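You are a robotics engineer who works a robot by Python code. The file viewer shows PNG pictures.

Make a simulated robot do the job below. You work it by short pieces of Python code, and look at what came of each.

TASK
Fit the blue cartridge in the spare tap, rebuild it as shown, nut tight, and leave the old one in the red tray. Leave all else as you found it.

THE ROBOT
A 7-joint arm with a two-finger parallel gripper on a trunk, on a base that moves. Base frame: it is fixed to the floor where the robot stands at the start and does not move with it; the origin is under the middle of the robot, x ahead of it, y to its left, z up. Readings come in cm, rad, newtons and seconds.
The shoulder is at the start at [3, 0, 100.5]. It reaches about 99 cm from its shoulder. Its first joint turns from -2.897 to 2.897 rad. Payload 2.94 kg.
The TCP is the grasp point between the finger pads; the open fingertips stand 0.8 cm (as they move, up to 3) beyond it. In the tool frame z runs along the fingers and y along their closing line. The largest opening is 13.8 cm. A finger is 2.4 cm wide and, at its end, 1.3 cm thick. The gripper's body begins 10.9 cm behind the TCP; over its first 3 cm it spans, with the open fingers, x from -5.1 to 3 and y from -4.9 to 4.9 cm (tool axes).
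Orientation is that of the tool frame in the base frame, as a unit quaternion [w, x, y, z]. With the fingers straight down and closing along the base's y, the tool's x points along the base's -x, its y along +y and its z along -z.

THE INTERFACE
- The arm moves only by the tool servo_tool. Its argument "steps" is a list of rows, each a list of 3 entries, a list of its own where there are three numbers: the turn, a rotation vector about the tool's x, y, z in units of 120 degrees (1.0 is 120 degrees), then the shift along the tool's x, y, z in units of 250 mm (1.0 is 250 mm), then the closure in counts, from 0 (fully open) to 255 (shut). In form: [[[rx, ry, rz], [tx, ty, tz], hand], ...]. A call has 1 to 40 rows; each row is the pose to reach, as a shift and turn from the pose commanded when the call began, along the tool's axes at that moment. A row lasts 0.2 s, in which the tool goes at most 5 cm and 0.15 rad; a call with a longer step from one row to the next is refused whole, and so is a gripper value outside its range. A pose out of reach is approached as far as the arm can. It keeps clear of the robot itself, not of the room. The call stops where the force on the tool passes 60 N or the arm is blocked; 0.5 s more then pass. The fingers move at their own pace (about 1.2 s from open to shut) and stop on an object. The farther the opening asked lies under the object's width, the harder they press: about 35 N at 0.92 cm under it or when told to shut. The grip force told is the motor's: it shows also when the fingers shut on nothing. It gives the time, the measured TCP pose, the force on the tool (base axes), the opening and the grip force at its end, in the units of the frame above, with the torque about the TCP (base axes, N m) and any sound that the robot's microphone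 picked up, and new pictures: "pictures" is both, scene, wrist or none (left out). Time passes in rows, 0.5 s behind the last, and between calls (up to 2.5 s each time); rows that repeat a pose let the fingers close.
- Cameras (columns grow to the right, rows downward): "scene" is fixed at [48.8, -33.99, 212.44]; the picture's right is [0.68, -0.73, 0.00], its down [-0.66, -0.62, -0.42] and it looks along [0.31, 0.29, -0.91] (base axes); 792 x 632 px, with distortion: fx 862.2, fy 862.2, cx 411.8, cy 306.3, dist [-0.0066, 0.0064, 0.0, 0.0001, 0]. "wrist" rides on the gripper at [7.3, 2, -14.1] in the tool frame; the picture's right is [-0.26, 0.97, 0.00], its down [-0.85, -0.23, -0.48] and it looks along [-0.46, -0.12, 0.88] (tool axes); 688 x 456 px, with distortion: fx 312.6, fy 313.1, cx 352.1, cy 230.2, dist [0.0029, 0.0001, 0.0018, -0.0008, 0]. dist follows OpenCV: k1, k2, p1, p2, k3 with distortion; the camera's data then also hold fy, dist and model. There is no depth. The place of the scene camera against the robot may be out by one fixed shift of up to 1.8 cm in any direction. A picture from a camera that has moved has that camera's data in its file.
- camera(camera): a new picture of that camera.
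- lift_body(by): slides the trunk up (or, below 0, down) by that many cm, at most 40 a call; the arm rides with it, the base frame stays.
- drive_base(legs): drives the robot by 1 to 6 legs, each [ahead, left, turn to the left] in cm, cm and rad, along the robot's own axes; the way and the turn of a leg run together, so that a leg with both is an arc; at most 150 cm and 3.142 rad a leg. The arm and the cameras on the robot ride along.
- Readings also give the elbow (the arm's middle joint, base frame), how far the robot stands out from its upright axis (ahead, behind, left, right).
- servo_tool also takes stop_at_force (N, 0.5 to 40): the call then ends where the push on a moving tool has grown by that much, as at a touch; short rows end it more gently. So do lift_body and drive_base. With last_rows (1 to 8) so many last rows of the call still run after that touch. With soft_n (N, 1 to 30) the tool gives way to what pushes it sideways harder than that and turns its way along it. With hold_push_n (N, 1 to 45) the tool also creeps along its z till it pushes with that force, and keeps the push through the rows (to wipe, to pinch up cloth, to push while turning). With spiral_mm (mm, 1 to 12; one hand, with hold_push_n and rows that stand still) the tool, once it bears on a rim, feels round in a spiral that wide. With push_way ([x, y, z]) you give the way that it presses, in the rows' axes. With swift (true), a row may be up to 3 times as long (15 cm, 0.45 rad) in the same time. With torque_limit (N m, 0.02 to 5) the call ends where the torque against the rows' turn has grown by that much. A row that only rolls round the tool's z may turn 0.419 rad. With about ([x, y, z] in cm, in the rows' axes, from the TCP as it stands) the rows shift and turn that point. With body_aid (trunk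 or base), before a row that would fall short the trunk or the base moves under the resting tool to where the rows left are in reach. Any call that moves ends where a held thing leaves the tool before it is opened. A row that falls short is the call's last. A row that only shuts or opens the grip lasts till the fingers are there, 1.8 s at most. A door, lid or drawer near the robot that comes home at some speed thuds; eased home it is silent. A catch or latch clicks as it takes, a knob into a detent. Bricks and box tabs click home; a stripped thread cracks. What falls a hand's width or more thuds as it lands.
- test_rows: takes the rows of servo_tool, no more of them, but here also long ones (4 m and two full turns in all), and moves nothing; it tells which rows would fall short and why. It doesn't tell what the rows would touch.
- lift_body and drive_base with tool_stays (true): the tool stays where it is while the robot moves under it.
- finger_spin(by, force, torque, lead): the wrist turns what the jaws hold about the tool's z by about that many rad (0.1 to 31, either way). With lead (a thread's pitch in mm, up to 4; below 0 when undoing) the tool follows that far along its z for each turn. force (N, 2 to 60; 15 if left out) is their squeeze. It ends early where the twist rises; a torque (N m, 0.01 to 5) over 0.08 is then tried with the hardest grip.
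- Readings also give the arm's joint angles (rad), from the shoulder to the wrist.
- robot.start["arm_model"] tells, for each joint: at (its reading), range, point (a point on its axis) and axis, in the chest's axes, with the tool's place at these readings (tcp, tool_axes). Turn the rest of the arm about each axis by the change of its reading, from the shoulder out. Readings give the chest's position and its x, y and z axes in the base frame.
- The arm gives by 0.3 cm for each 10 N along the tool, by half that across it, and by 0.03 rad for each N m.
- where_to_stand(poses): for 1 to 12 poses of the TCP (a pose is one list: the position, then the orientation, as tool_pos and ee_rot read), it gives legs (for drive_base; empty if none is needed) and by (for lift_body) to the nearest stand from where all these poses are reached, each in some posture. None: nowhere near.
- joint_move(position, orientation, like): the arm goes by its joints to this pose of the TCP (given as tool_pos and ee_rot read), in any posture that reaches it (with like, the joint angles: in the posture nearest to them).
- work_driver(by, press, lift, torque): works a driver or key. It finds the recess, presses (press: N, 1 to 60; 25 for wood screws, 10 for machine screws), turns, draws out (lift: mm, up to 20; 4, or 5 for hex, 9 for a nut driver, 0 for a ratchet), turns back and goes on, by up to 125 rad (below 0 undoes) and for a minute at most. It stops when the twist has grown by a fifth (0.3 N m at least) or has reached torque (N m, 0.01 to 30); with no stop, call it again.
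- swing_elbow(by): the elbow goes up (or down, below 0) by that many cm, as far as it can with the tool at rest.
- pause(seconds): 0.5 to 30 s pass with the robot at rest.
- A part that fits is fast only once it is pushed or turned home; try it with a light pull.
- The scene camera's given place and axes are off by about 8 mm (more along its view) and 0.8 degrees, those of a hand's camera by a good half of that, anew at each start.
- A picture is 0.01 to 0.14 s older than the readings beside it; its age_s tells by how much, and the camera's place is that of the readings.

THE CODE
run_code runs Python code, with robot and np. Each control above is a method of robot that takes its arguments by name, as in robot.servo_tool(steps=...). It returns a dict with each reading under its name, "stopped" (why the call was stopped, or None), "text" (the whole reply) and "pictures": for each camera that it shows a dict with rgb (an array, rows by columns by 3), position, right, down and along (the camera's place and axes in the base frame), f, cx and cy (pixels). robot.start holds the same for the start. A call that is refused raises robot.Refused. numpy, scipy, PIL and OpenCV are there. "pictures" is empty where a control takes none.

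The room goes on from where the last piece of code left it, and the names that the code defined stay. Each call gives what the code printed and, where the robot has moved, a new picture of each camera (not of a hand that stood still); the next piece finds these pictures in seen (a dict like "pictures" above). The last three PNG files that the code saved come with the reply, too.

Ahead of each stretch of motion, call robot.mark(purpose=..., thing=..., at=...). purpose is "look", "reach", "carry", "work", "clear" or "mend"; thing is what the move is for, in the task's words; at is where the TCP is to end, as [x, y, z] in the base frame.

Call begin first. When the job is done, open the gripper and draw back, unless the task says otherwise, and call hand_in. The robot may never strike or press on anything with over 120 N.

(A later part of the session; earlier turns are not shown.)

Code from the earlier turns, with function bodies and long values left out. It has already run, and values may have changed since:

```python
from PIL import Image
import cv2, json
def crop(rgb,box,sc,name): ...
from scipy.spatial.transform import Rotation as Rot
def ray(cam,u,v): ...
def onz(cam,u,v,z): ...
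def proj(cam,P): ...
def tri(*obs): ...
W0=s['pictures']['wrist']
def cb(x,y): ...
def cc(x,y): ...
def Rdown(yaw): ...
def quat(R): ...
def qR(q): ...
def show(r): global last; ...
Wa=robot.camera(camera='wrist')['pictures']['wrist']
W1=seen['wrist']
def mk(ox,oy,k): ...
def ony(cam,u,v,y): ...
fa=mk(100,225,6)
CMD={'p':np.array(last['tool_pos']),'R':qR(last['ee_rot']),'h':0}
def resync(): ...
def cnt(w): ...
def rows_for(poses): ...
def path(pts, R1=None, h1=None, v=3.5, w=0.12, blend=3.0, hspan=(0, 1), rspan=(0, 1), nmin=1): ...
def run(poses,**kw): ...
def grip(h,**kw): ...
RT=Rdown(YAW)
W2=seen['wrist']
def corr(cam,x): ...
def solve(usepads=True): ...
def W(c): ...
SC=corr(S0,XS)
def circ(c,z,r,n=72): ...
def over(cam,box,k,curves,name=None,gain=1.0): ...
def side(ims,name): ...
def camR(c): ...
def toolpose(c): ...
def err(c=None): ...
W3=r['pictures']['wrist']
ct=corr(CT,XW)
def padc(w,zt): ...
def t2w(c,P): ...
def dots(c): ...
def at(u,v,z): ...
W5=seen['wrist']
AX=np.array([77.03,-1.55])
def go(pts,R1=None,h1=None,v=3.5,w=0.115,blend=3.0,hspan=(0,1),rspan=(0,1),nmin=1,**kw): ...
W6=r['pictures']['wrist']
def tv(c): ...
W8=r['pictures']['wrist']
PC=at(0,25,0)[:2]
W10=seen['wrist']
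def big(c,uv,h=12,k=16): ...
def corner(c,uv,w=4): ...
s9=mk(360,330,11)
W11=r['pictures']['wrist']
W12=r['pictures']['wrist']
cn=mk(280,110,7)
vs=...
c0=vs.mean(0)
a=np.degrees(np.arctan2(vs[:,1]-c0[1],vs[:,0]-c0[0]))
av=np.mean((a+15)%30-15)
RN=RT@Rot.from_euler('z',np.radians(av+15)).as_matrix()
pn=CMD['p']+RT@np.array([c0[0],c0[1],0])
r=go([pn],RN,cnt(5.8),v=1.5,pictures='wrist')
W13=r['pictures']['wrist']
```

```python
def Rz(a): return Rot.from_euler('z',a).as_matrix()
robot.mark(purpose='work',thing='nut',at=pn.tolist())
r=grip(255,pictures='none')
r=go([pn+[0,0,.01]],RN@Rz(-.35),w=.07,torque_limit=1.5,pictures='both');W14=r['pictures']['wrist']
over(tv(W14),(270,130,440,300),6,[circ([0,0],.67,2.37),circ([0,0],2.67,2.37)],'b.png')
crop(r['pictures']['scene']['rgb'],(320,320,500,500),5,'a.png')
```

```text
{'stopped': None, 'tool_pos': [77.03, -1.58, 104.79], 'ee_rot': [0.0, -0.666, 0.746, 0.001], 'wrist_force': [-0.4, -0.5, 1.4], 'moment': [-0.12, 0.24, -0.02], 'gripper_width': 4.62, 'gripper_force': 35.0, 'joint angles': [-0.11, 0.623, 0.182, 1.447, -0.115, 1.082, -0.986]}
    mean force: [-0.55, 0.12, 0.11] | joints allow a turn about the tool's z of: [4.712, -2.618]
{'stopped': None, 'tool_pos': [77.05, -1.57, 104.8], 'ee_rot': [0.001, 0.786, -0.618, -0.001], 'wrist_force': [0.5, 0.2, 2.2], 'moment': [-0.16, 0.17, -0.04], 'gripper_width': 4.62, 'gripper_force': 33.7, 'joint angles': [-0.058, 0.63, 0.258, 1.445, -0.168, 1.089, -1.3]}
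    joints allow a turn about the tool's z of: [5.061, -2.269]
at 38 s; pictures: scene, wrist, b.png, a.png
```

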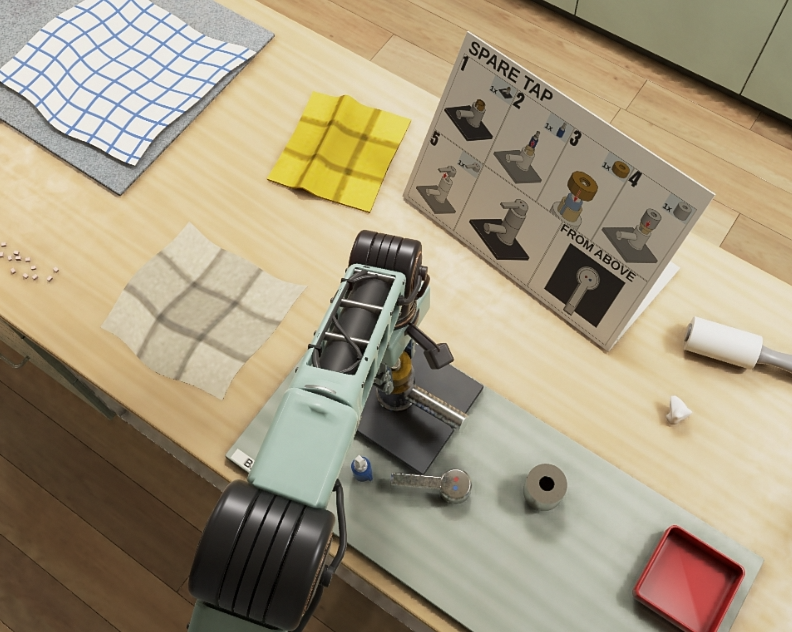

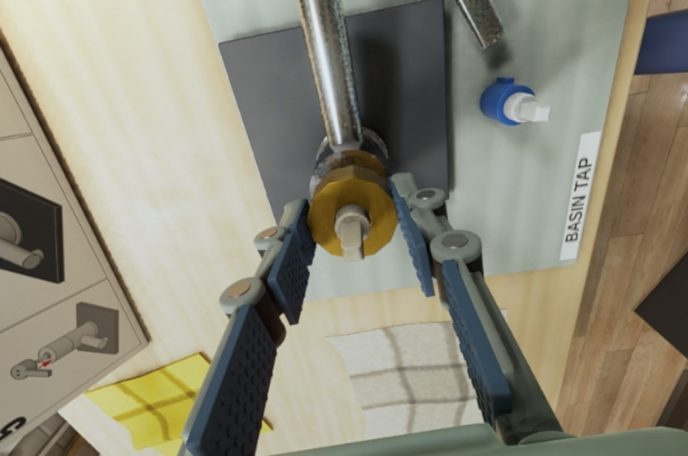

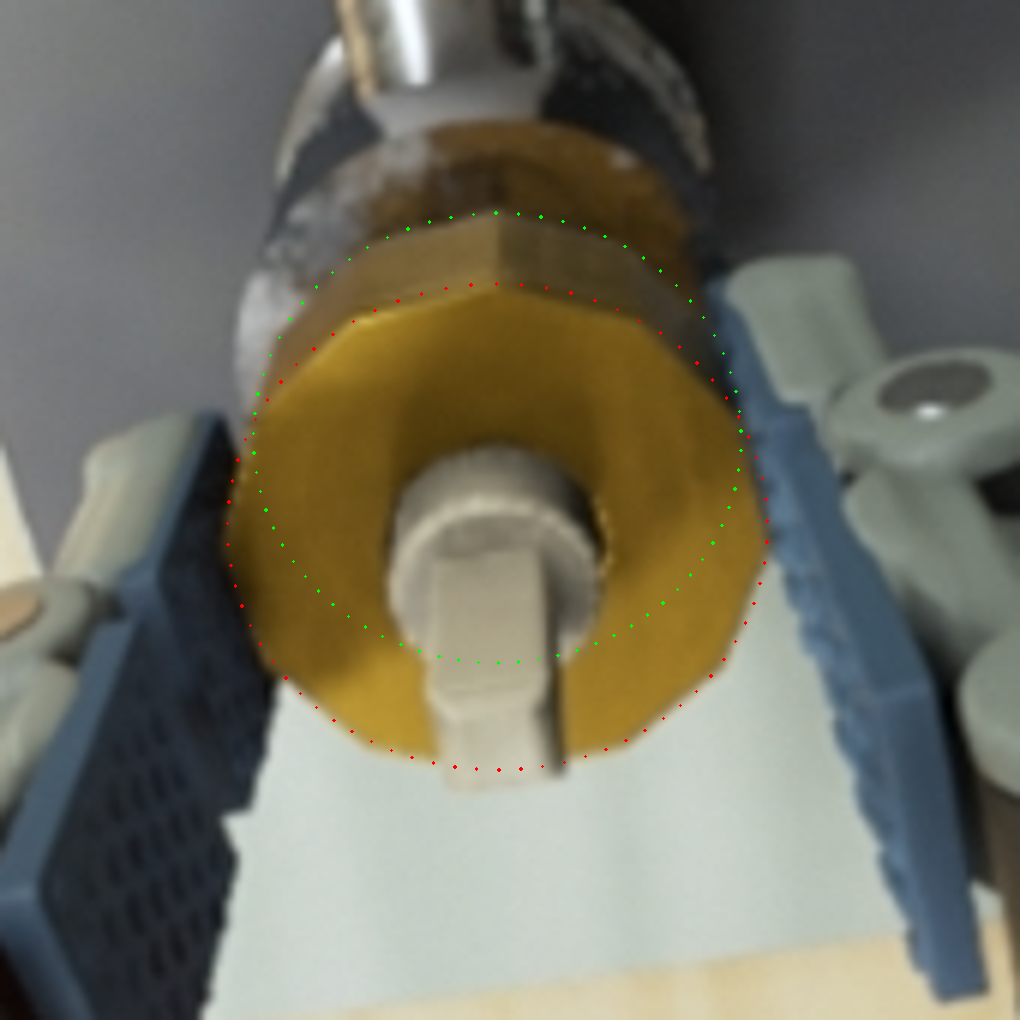

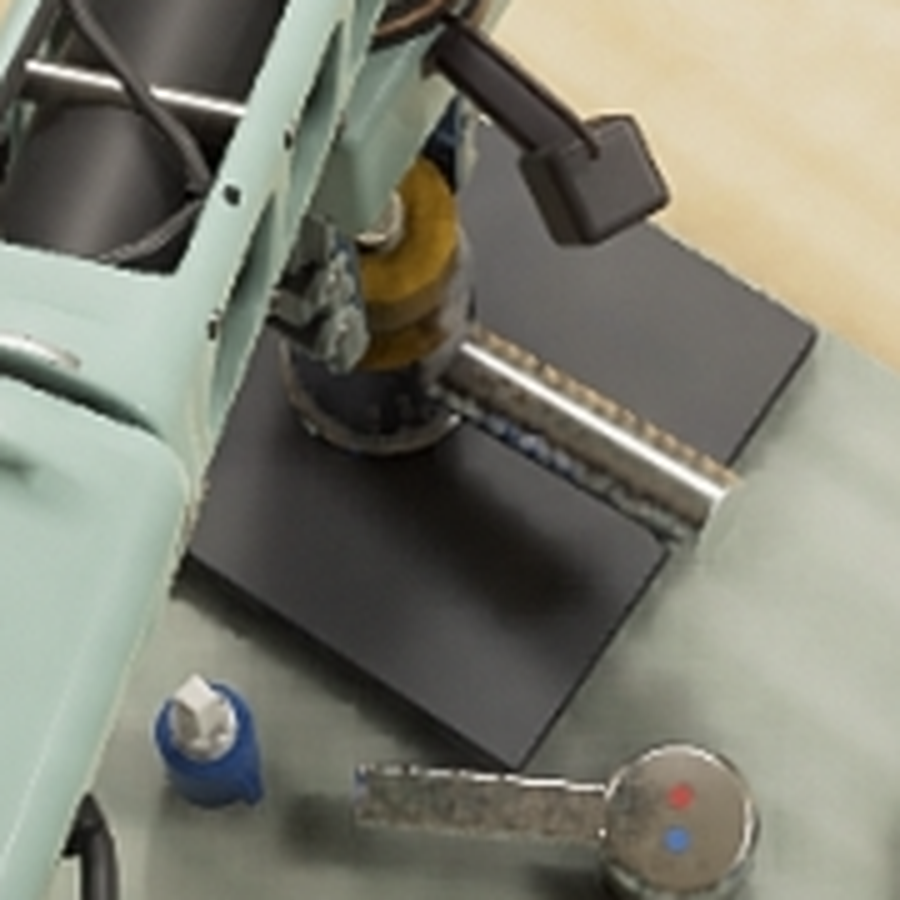

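```python
robot.mark(purpose='work',thing='nut',at=[pn[0],pn[1],105.4])
r=show(robot.finger_spin(by=-25,force=25,lead=-2,torque=0.6))
```

```text
{'stopped': None, 'tool_pos': [77.02, -1.56, 105.29], 'ee_rot': [0.001, 0.958, 0.288, 0.0], 'wrist_force': [-0.5, 0.1, 0.1], 'moment': [0.03, 0.0, -0.02], 'gripper_width': 6.97, 'gripper_force': 0.1, 'joint angles': [0.244, 0.731, 0.752, 1.443, -0.52, 1.171, -2.981]}
    mean force: [0.11, -0.04, 0.0] | fingers rolled: -17.628 | strokes: 7
at 111 s; pictures: scene, wrist
```

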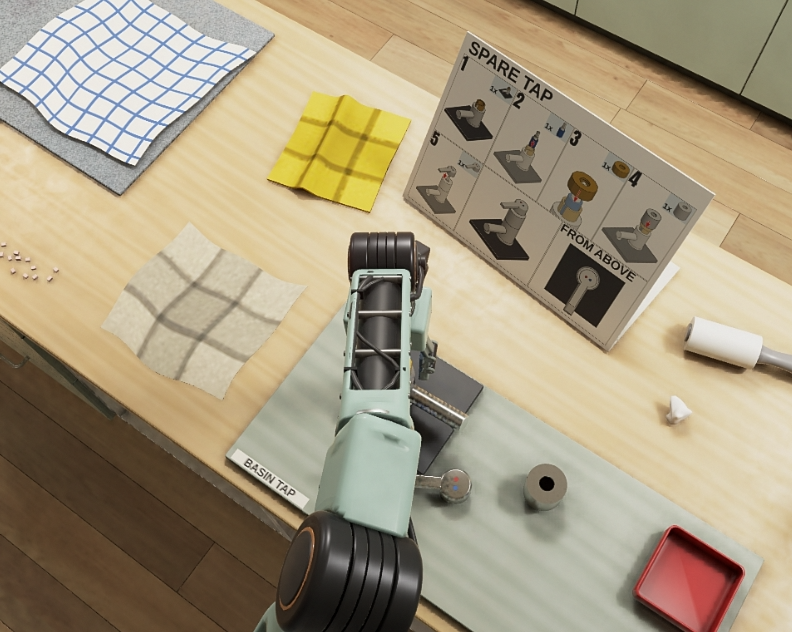

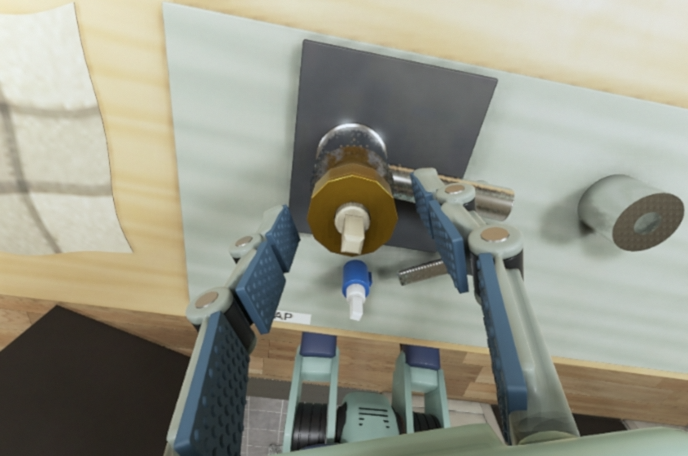

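```python
print(last['text'])
W15=seen['wrist']
side([over(tv(W14),(290,130,420,280),5.5,[circ([0,0],.67,2.39),circ([0,0],2.67,2.39),circ([0,0],4.75,2.72)]),over(tv(W15),(290,130,420,280),5.5,[circ([0,0],.67,2.39),circ([0,0],2.67,2.39),circ([0,0],5.25,2.72)])],'a.png')
crop(W15['rgb'],(325,250,390,330),12,'b.png')
```

```text
clock: 110.7
tool_pos: [77.02, -1.56, 105.29]
ee_rot: [0.001, 0.958, 0.288, 0.0]
wrist_force: [-0.5, 0.1, 0.1]
mean force: [0.11, -0.04, 0.0]
moment: [0.03, 0.0, -0.02]
gripper_width: 6.97
gripper_force: 0.1
joint angles: [0.244, 0.731, 0.752, 1.443, -0.52, 1.171, -2.981]
elbow: [51.27, -23.02, 143.2]
trunk travel left (down, up): [-40.3, 5.1]
robot x, y, heading: [22.35, -23.5, 0.159]
stands out: [67.1, 28.3, 28.3, 28.3]
chest position: [22.21, -23.51, 118.28]
chest axes: [[0.9871, 0.1599, 0.0], [-0.1599, 0.9871, 0.0], [0.0, 0.0, 1.0]]
fingers rolled: -17.628
strokes: 7
at 111 s; pictures: a.png, b.png
```

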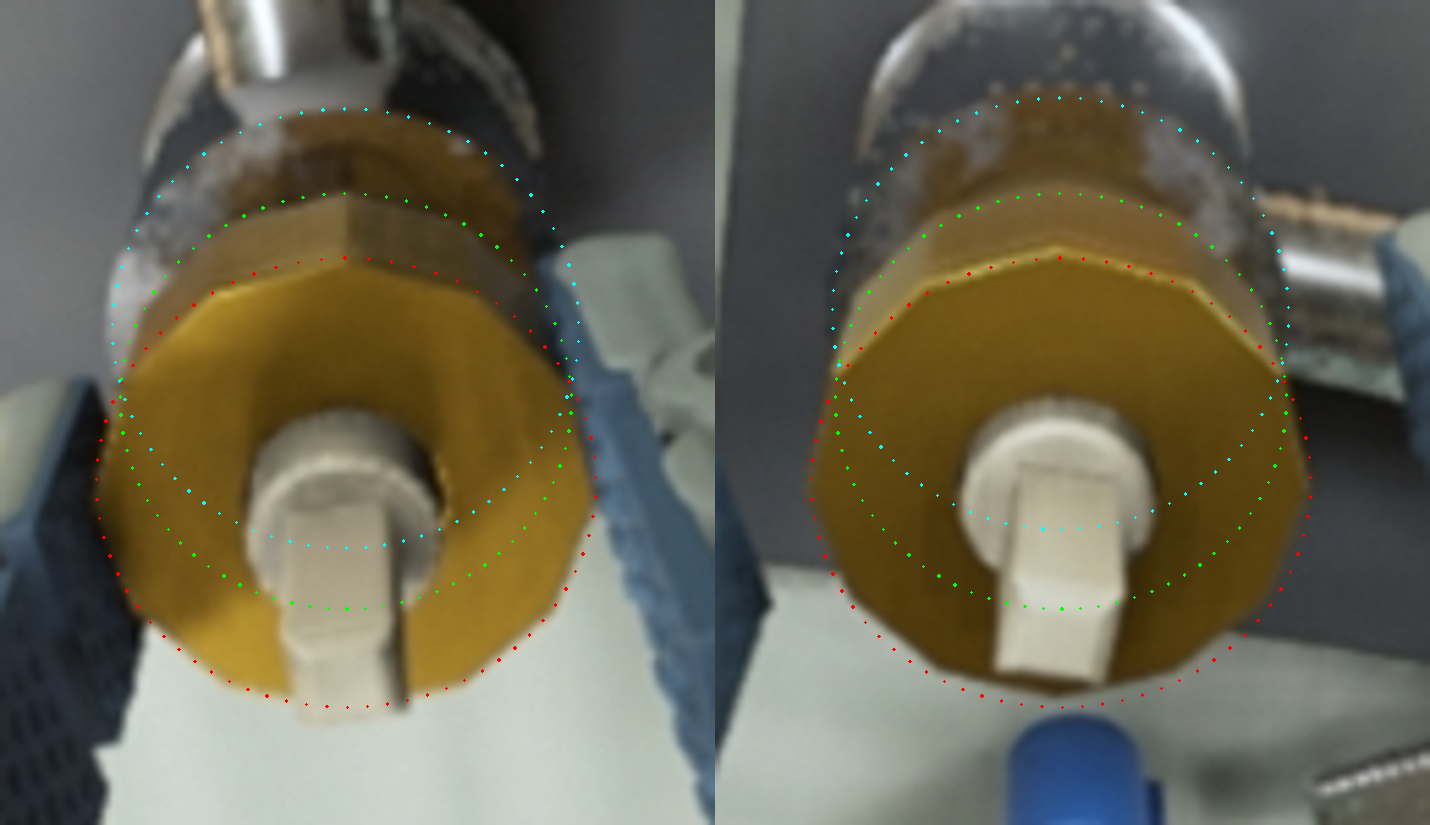

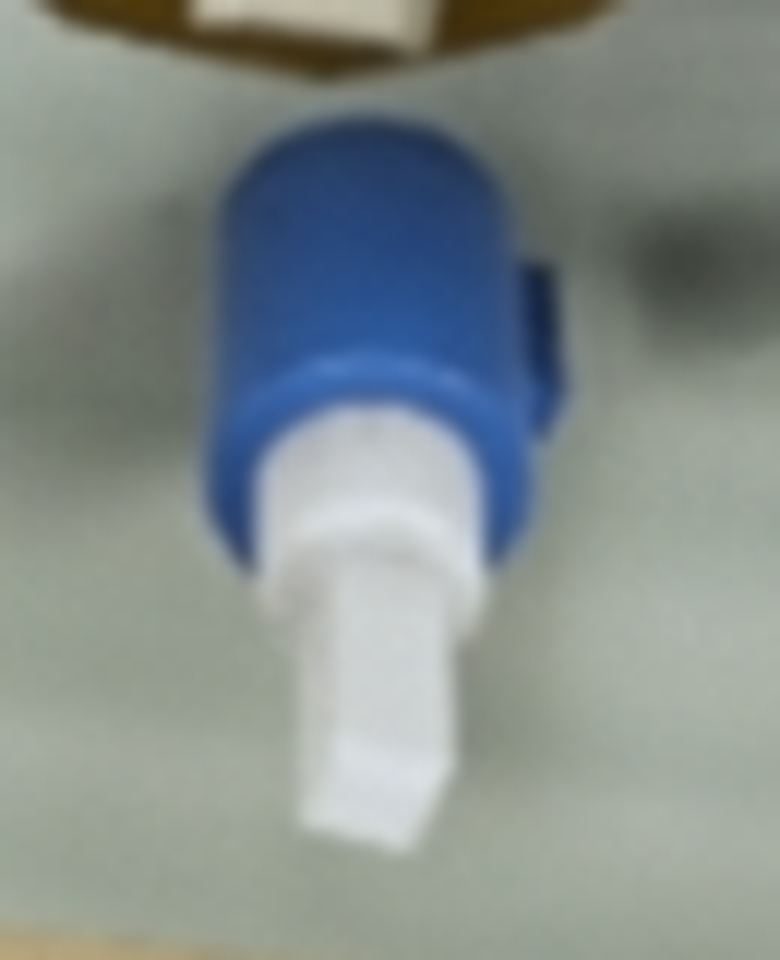

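```python
robot.mark(purpose='work',thing='nut',at=[pn[0],pn[1],105.6])
r=show(robot.finger_spin(by=-19,force=25,lead=-1.5,torque=0.6))
W16=robot.camera(camera='wrist')['pictures']['wrist']
over(tv(W16),(290,130,420,280),6,[circ([0,0],.67,2.39),circ([0,0],2.67,2.39),circ([0,0],r['tool_pos'][2]-100.05,2.72)],'a.png')
```

```text
{'stopped': 'it has come off its thread and is still held', 'tool_pos': [77.04, -1.41, 105.87], 'ee_rot': [0.002, 0.958, 0.288, 0.002], 'wrist_force': [-0.3, 0.6, -1.7], 'moment': [-0.04, -0.01, 0.01], 'gripper_width': 4.65, 'gripper_force': 34.6, 'joint angles': [0.246, 0.726, 0.757, 1.438, -0.518, 1.178, -2.983]}
    fingers rolled: -3.142 | strokes: 2 | stopped: it has come off its thread and is still held
at 127 s; pictures: scene, wrist, a.png
```

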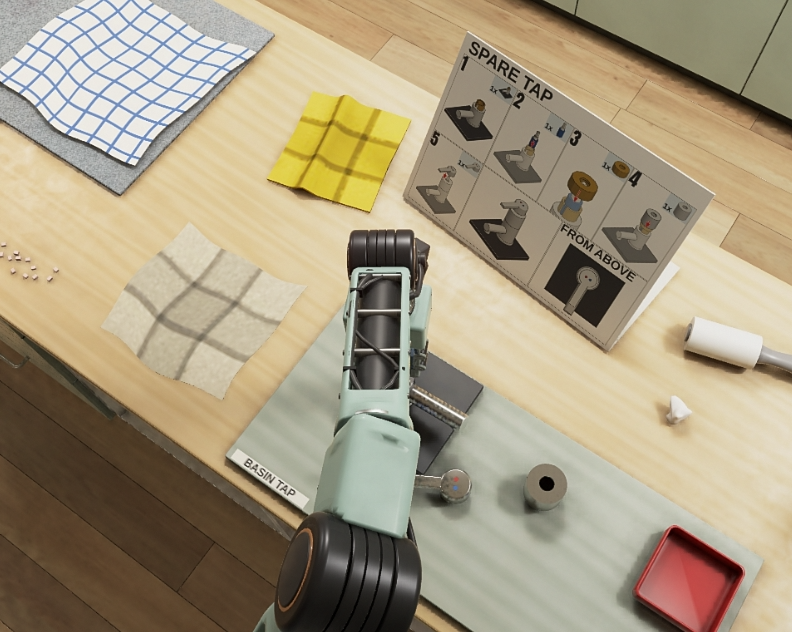

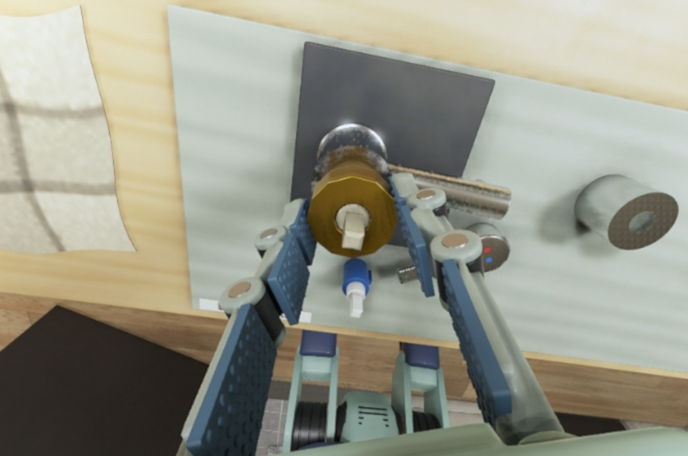

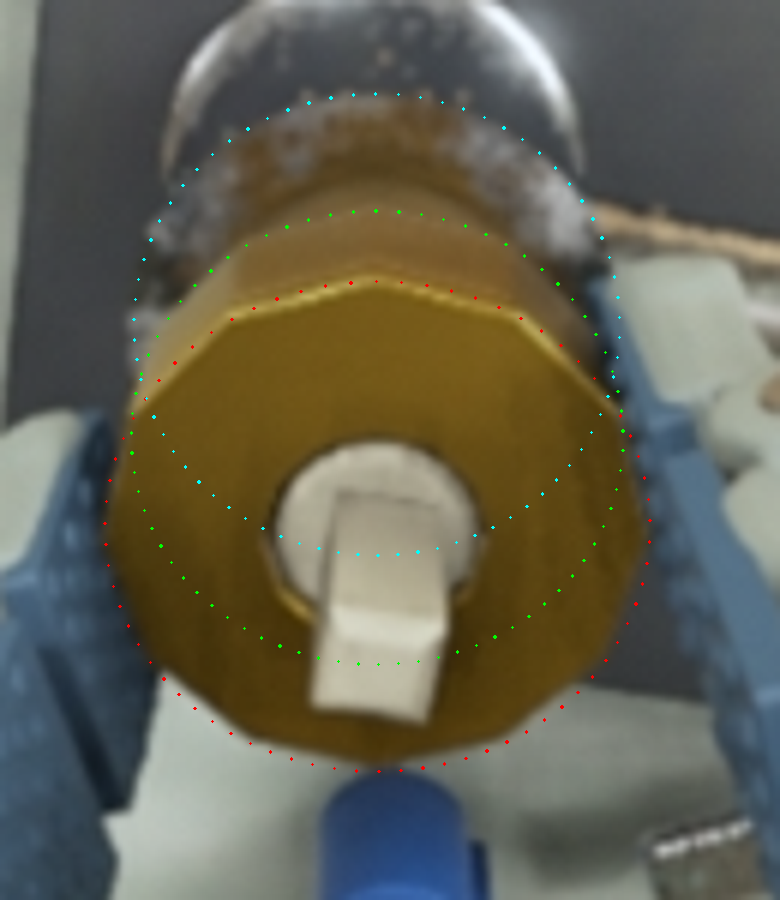

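```python
resync();CMD['h']=255
p0=CMD['p'].copy()
PN=at(-11.5,26,0)[:2];print(PN)
robot.mark(purpose='carry',thing='nut',at=[*PN,94.2])
r=go([[p0[0],p0[1],111.3]],v=.6,stop_at_force=12,pictures='wrist');W17=r['pictures']['wrist']
if not r['stopped']:
    r=go([at(-3,7,111.8),[*PN,102],[*PN,95.3]],RT,v=2.5,blend=6,rspan=(0,.9),pictures='both')
    W18=r['pictures']['wrist'];S18=r['pictures']['scene']
    r=go([[*PN,93.3]],v=.25,stop_at_force=3,pictures='wrist');W19=r['pictures']['wrist']
    over(tv(W19),(290,130,420,280),6,[circ([0,0],.67,2.39),circ([0,0],2.67,2.39)],'a.png')
    crop(S18['rgb'],(360,330,430,420),11,'b.png')
crop(W17['rgb'],(290,110,420,280),6,'c.png')
```

```text
[ 69.17 -28.87]
{'stopped': None, 'tool_pos': [76.91, -1.42, 111.29], 'ee_rot': [0.002, 0.958, 0.288, 0.002], 'wrist_force': [-1.2, -0.2, -1.2], 'moment': [0.01, -0.02, -0.03], 'gripper_width': 4.65, 'gripper_force': 34.2, 'joint angles': [0.251, 0.672, 0.785, 1.361, -0.48, 1.297, -3.016]}
    joints allow a turn about the tool's z of: [6.283, -0.175]
{'stopped': None, 'tool_pos': [69.26, -28.99, 95.24], 'ee_rot': [0.0, 0.756, -0.655, 0.0], 'wrist_force': [0.9, 0.0, -2.0], 'moment': [0.01, -0.04, 0.01], 'gripper_width': 4.65, 'gripper_force': 34.6, 'joint angles': [0.527, 0.518, 0.279, 1.984, -0.218, 0.665, -1.663]}
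    joints allow a turn about the tool's z of: [5.76, -2.094]
{'stopped': "stopped in row 6: the force on the tool changed by as much as was asked; the commanded pose now lies on the row's line, as far along as the tool got", 'tool_pos': [69.04, -29.01, 94.38], 'ee_rot': [0.0, 0.756, -0.655, 0.0], 'wrist_force': [0.3, -0.3, 0.1], 'moment': [-0.02, -0.01, 0.01], 'gripper_width': 4.65, 'gripper_force': 34.7, 'joint angles': [0.522, 0.536, 0.272, 1.988, -0.227, 0.646, -1.656]}
    joints allow a turn about the tool's z of: [5.76, -2.094] | stopped in row 6: the force on the tool changed by as much as was asked; the commanded pose now lies on the row's line, as far along as the tool got
at 136 s; pictures: scene, wrist, a.png, b.png, c.png
```

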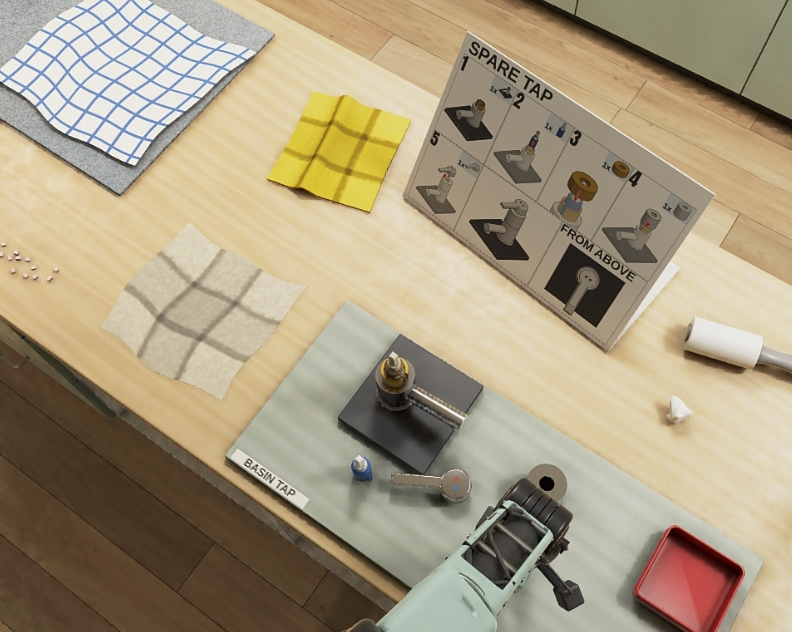

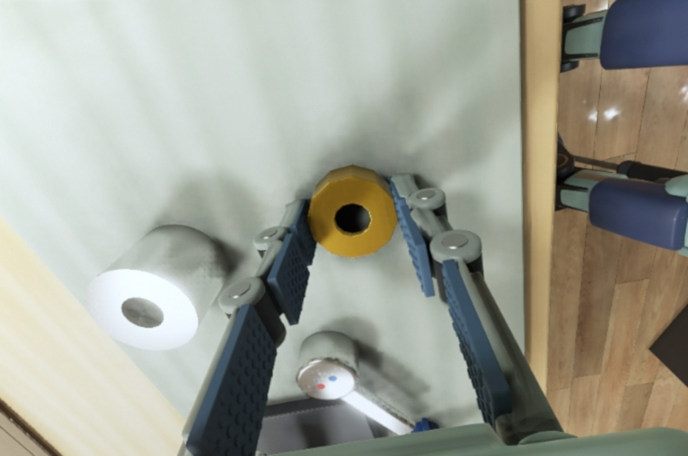

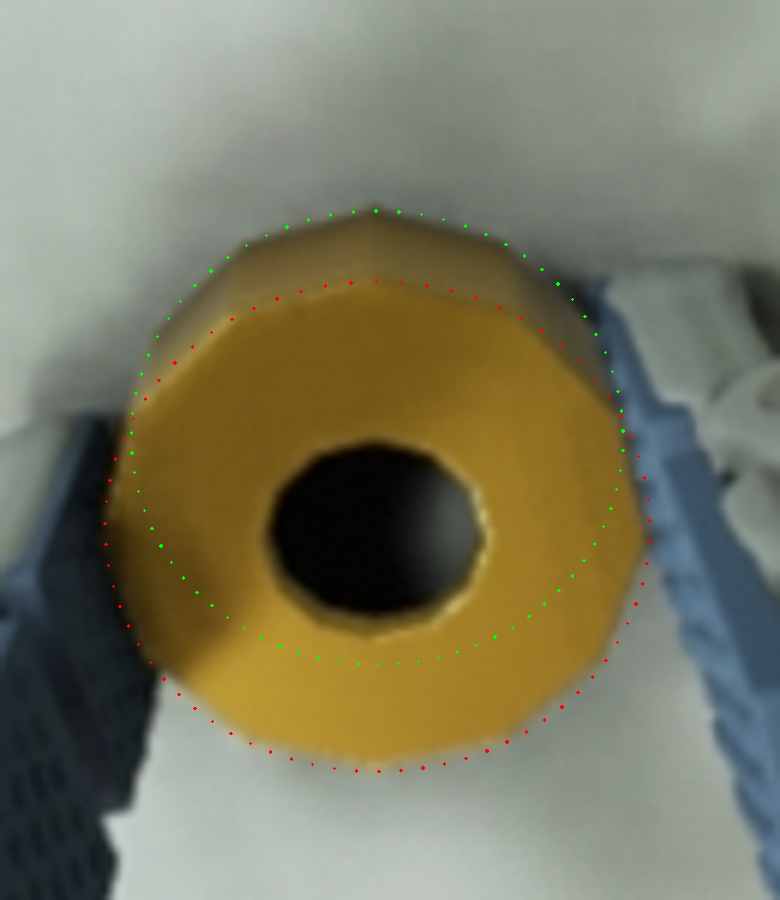

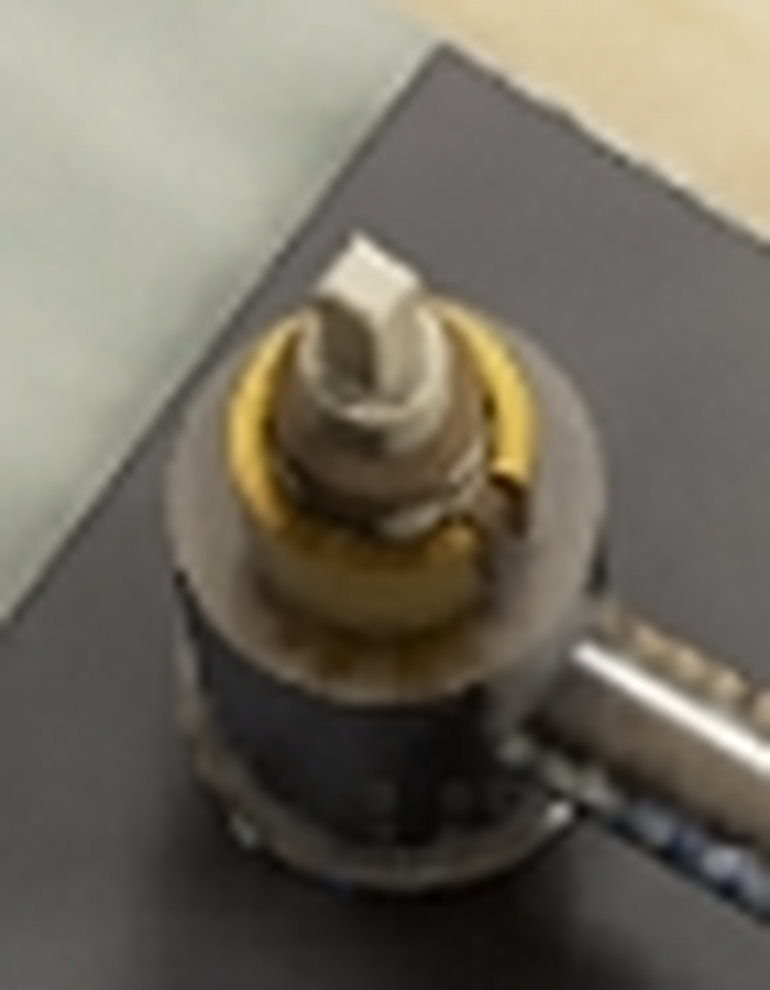

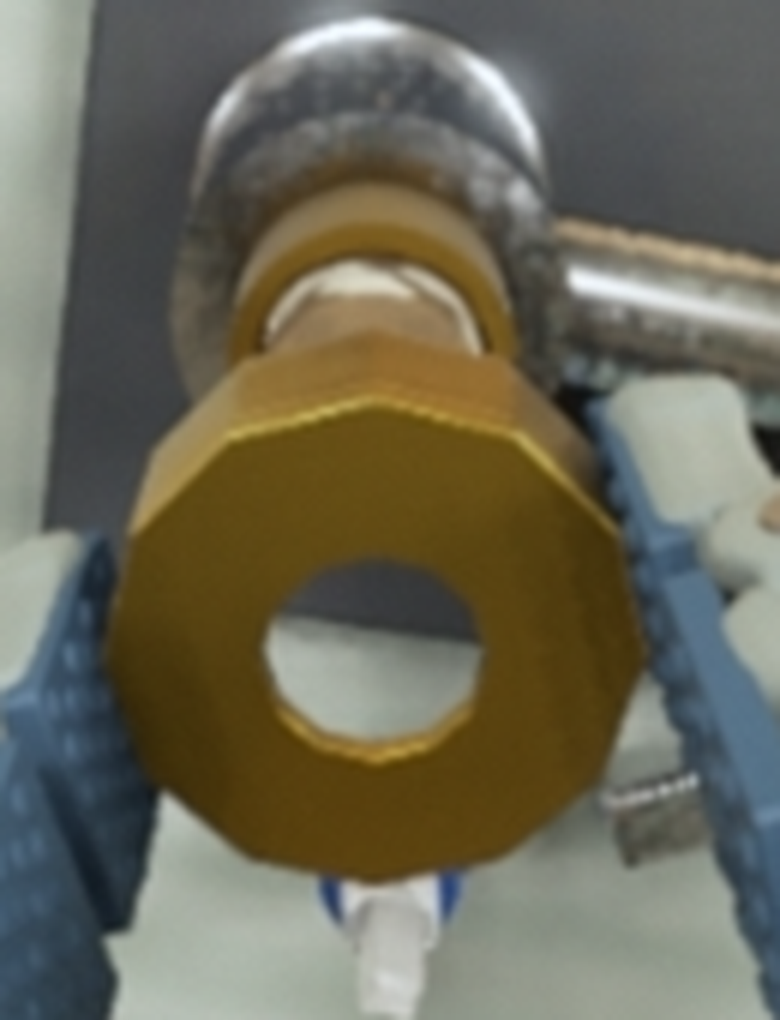

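```python
ZN=94.38
CMD['p'][:2]=PN+np.array([0,-.05]);CMD['R']=RT
robot.mark(purpose='clear',thing='nut',at=[*PN,99])
r=grip(cnt(6.0),pictures='wrist');W20=r['pictures']['wrist']
robot.mark(purpose='reach',thing='old cartridge',at=[*AX,108])
r=go([[*PN,103],at(-3,7,112.3),at(0,0,112.3),at(0,0,108.0)],RT,cnt(3.0),v=3.5,blend=5,hspan=(.3,.8),pictures='wrist')
W21=r['pictures']['wrist']
def sq(c,z,h,a=0):
    P=np.array([[x,y] for x,y in [(h,t) for t in np.linspace(-h,h,8)]+[(-h,t) for t in np.linspace(-h,h,8)]+[(t,h) for t in np.linspace(-h,h,8)]+[(t,-h) for t in np.linspace(-h,h,8)]])@Rz(a)[:2,:2].T+np.array(c[:2])
    return np.c_[P,np.full(len(P),z)]
side([over(tv(W21),(305,115,405,245),7,[sq([0,0],.85,.45),circ([0,0],2.95,.85),circ([0,0],4.3,1.25),circ([0,0],5.7,1.85),circ([0,0],7.95,2.72)]),over(tv(W21),(305,115,405,245),7,[],gain=1.4)],'a.png')
```

```text
{'stopped': None, 'tool_pos': [69.04, -29.01, 94.38], 'ee_rot': [0.0, 0.756, -0.655, 0.0], 'wrist_force': [-1.4, -0.4, 0.5], 'moment': [0.0, 0.01, -0.04], 'gripper_width': 5.94, 'gripper_force': 0.1, 'joint angles': [0.522, 0.536, 0.272, 1.988, -0.227, 0.646, -1.656]}
    mean force: [0.42, 0.43, -0.36] | joints allow a turn about the tool's z of: [5.76, -2.094]
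{'stopped': None, 'tool_pos': [77.13, -1.73, 108.14], 'ee_rot': [0.002, 0.754, -0.657, 0.001], 'wrist_force': [0.1, 0.3, 0.0], 'moment': [0.01, 0.03, -0.02], 'gripper_width': 3.02, 'gripper_force': 0.2, 'joint angles': [0.026, 0.616, 0.398, 1.401, -0.248, 1.175, -1.143]}
    joints allow a turn about the tool's z of: [4.887, -2.269]
at 140 s; pictures: scene, wrist, a.png
```

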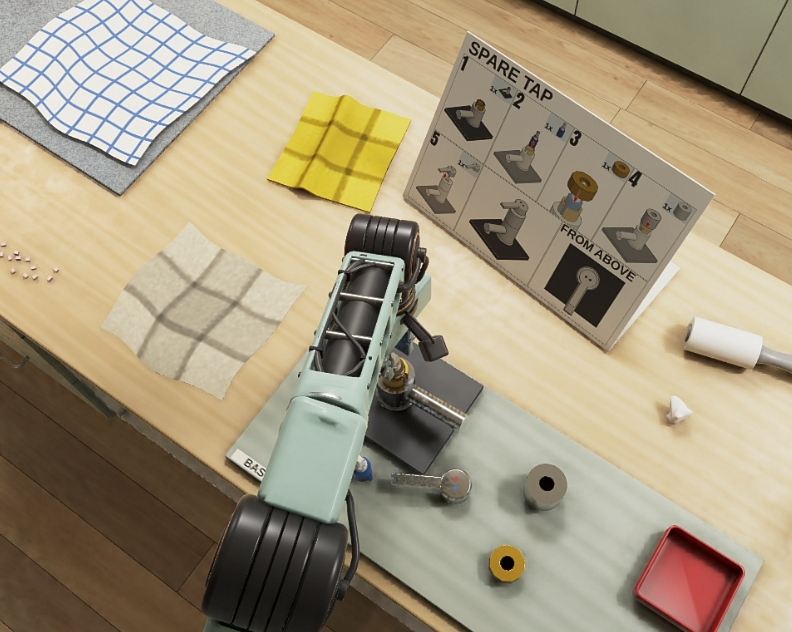

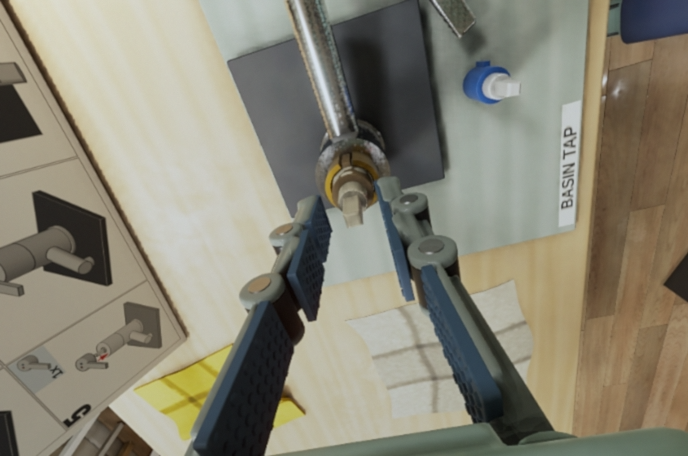

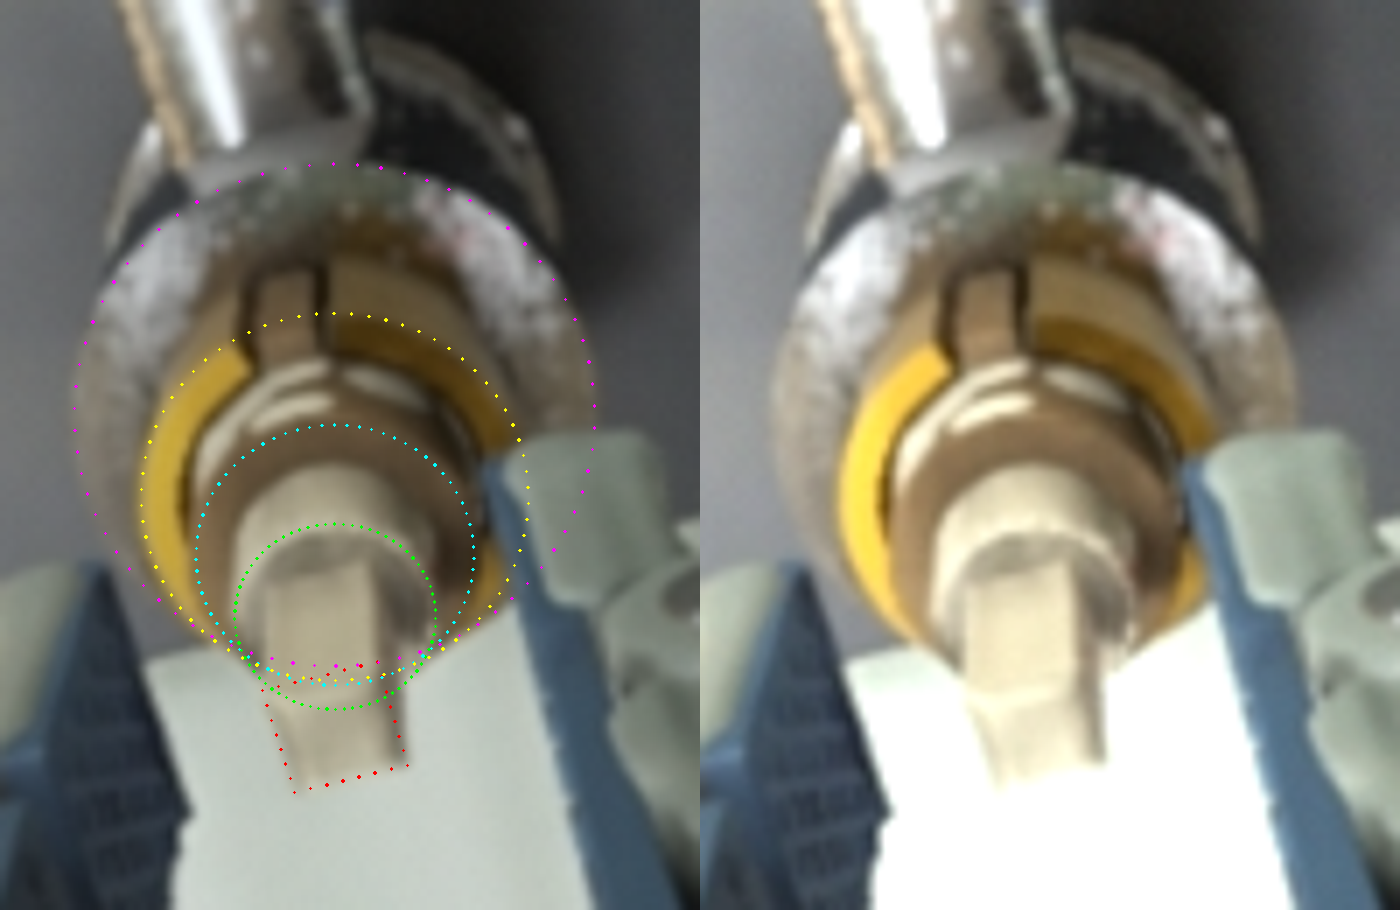

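```python
PK=CMD['p'].copy()
robot.mark(purpose='work',thing='old cartridge',at=[*AX,112.5])
r=grip(255,pictures='wrist');W22=r['pictures']['wrist']
r=go([at(0,0,112.5)],v=.5,stop_at_force=35,pictures='both');W23=r['pictures']['wrist']
cvs=[circ([0,0],2.95,.85),circ([0,0],4.3,1.25)]
side([over(tv(W22),(305,115,405,245),7,cvs),over(tv(W23),(305,115,405,245),7,cvs)],'a.png')
crop(r['pictures']['scene']['rgb'],(360,320,440,420),10,'b.png')
```

```text
{'stopped': None, 'tool_pos': [77.14, -1.74, 108.11], 'ee_rot': [0.002, 0.754, -0.657, 0.001], 'wrist_force': [0.4, -0.4, 1.0], 'moment': [0.0, 0.04, -0.03], 'gripper_width': 0.91, 'gripper_force': 35.3, 'joint angles': [0.028, 0.616, 0.398, 1.403, -0.248, 1.175, -1.143]}
    mean force: [-0.16, -0.14, -0.16] | joints allow a turn about the tool's z of: [4.887, -2.269]
{'stopped': None, 'tool_pos': [77.0, -1.55, 112.65], 'ee_rot': [0.001, 0.754, -0.657, 0.001], 'wrist_force': [-0.7, -1.1, 0.0], 'moment': [-0.04, 0.03, 0.01], 'gripper_width': 0.91, 'gripper_force': 35.1, 'joint angles': [0.028, 0.579, 0.407, 1.328, -0.232, 1.281, -1.157]}
    joints allow a turn about the tool's z of: [4.538, -2.269]
at 144 s; pictures: scene, wrist, a.png, b.png
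```

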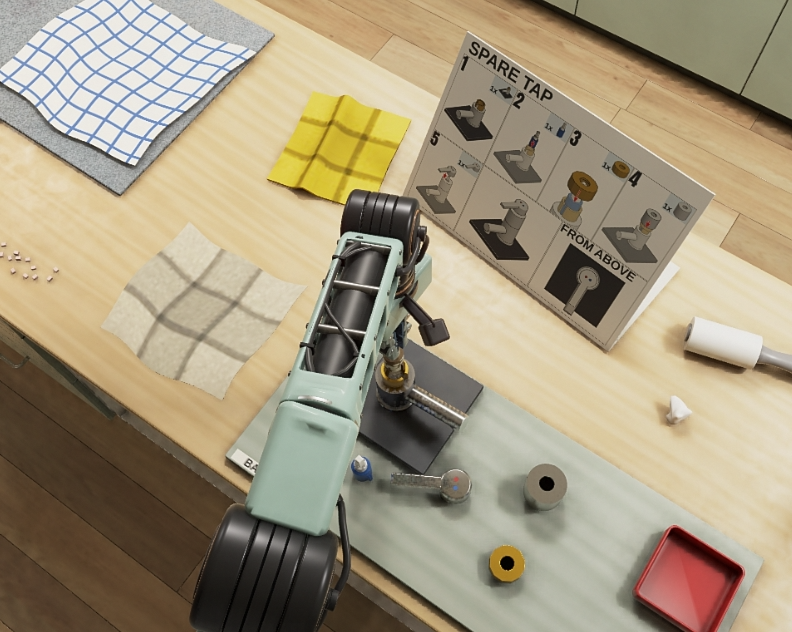

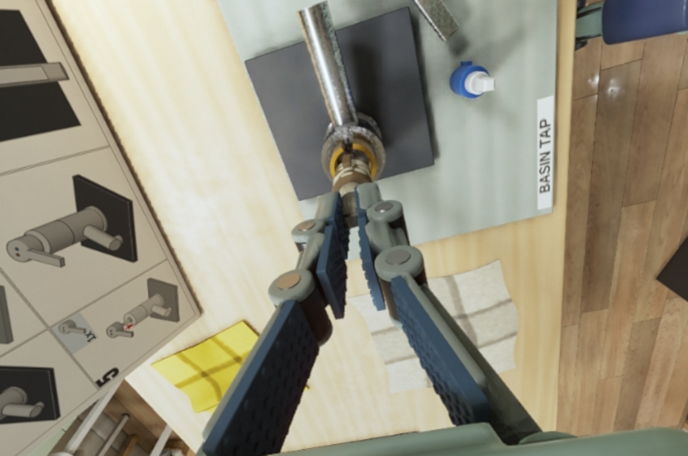

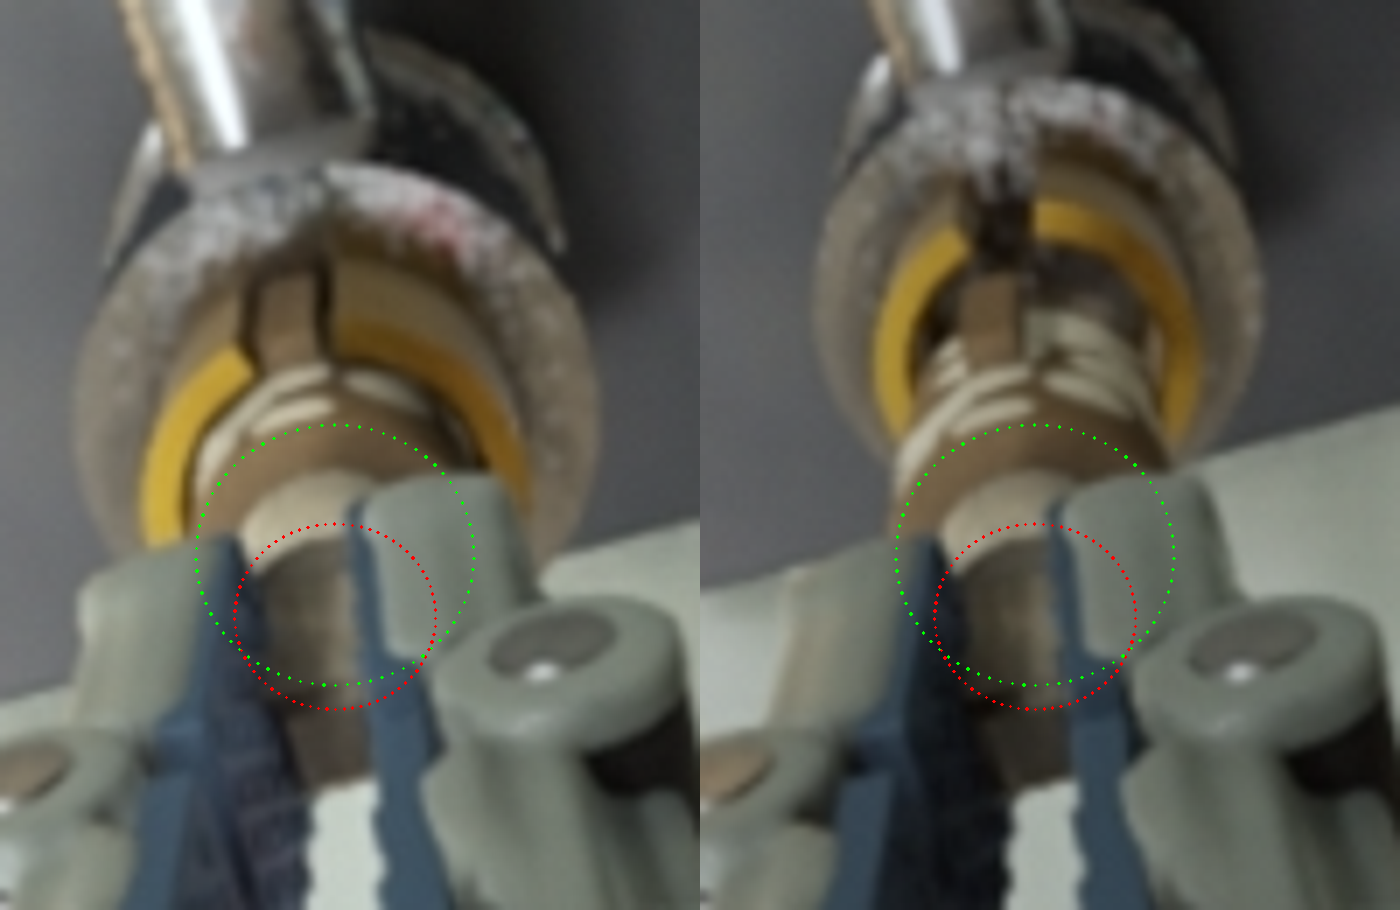

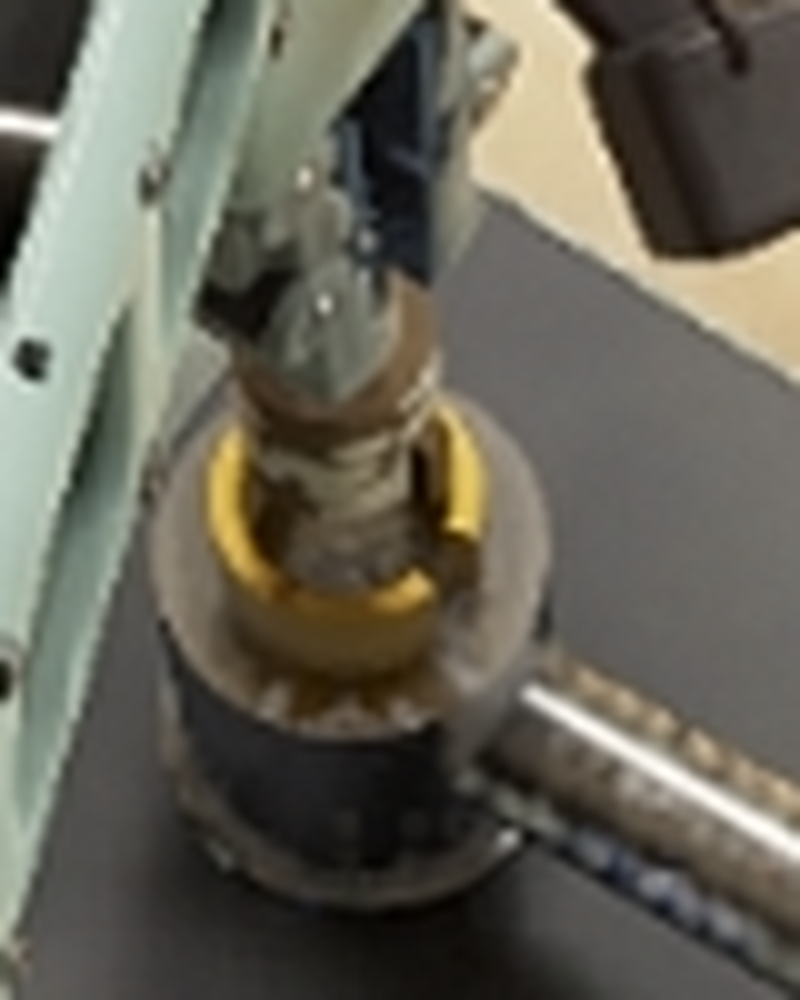

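```python
tc=mk(600,490,5)
print(*tri((SC,*tc(372,175)),(W(W1),*fa(415,290))))
print(*tri((SC,*tc(170,515)),(W(W1),*fa(258,66))))
print(*tri((SC,*tc(722,402)),(W(W1),*fa(122,412))))
A=onz(SC,*tc(170,515),94.5);B=onz(SC,*tc(722,402),94.5);TR=((A+B)/2)[:2];print(A,B,TR)
ps=path([at(0,14,112.5),[*TR,108],[*TR,101.5]],v=2.8,blend=8);print(len(ps),robot.test_rows(steps=rows_for(ps))['text'])
```

```text
[ 88.38 -43.54  90.51] [0.94 0.94]
[ 77.62 -44.39  91.72] [0.23 0.23]
[ 89.4  -53.32  93.68] [0.15 0.15]
[ 77.17 -44.08  94.5 ] [ 89.26 -53.13  94.5 ] [ 83.22 -48.6 ]
24 every row is in reach
at 144 s; pictures: scene, wrist
```

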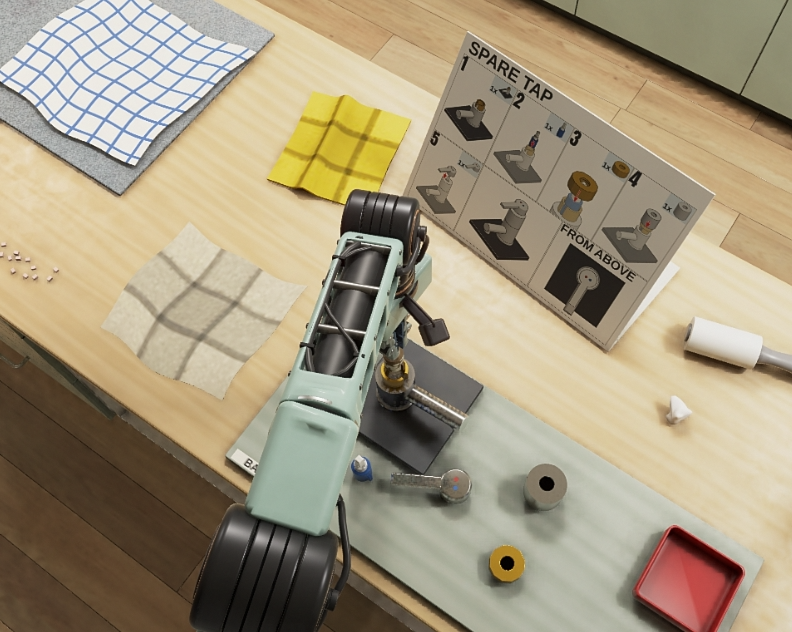

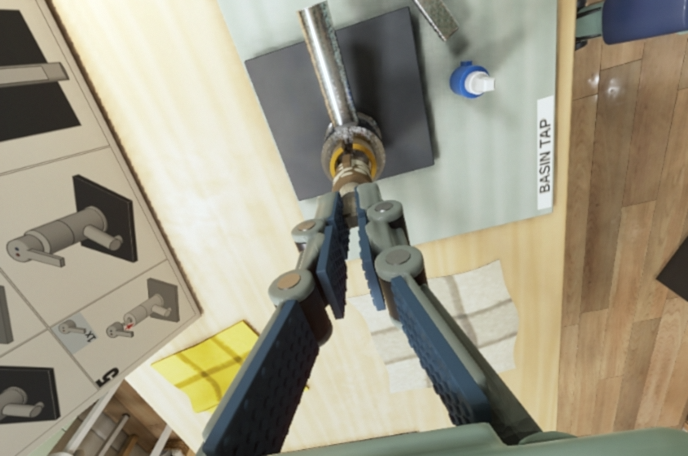

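```python
TR=np.array([83.3,-48.7])
robot.mark(purpose='carry',thing='old cartridge',at=[*TR,100])
r=go([at(0,14,112.5),[*TR,108],[*TR,101.3]],v=2.8,blend=8,pictures='both');W24=r['pictures']['wrist'];S24=r['pictures']['scene']
r=go([[*TR,98.8]],v=.25,stop_at_force=3,pictures='wrist');W25=r['pictures']['wrist']
side([crop_ for crop_ in (over(tv(W24),(305,115,405,245),6,cvs),over(tv(W25),(305,115,405,245),6,cvs))],'a.png')
crop(S24['rgb'],(360,330,430,420),11,'b.png')
```

```text
{'stopped': None, 'tool_pos': [83.39, -48.83, 101.29], 'ee_rot': [0.001, 0.754, -0.657, 0.001], 'wrist_force': [0.5, -1.0, -0.8], 'moment': [0.0, 0.01, 0.02], 'gripper_width': 0.91, 'gripper_force': 35.1, 'joint angles': [0.71, 0.894, 0.262, 1.079, -0.222, 1.194, -2.005]}
    joints allow a turn about the tool's z of: [5.585, -1.222]
{'stopped': "stopped in row 9: the force on the tool changed by as much as was asked; the commanded pose now lies on the row's line, as far along as the tool got", 'tool_pos': [83.4, -48.7, 100.09], 'ee_rot': [0.001, 0.754, -0.657, 0.001], 'wrist_force': [0.4, 0.6, 0.0], 'moment': [0.06, 0.0, 0.0], 'gripper_width': 0.91, 'gripper_force': 34.6, 'joint angles': [0.71, 0.906, 0.26, 1.096, -0.223, 1.166, -2.002]}
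    joints allow a turn about the tool's z of: [5.585, -1.222] | stopped in row 9: the force on the tool changed by as much as was asked; the commanded pose now lies on the row's line, as far along as the tool got
at 151 s; pictures: scene, wrist, a.png, b.png
```

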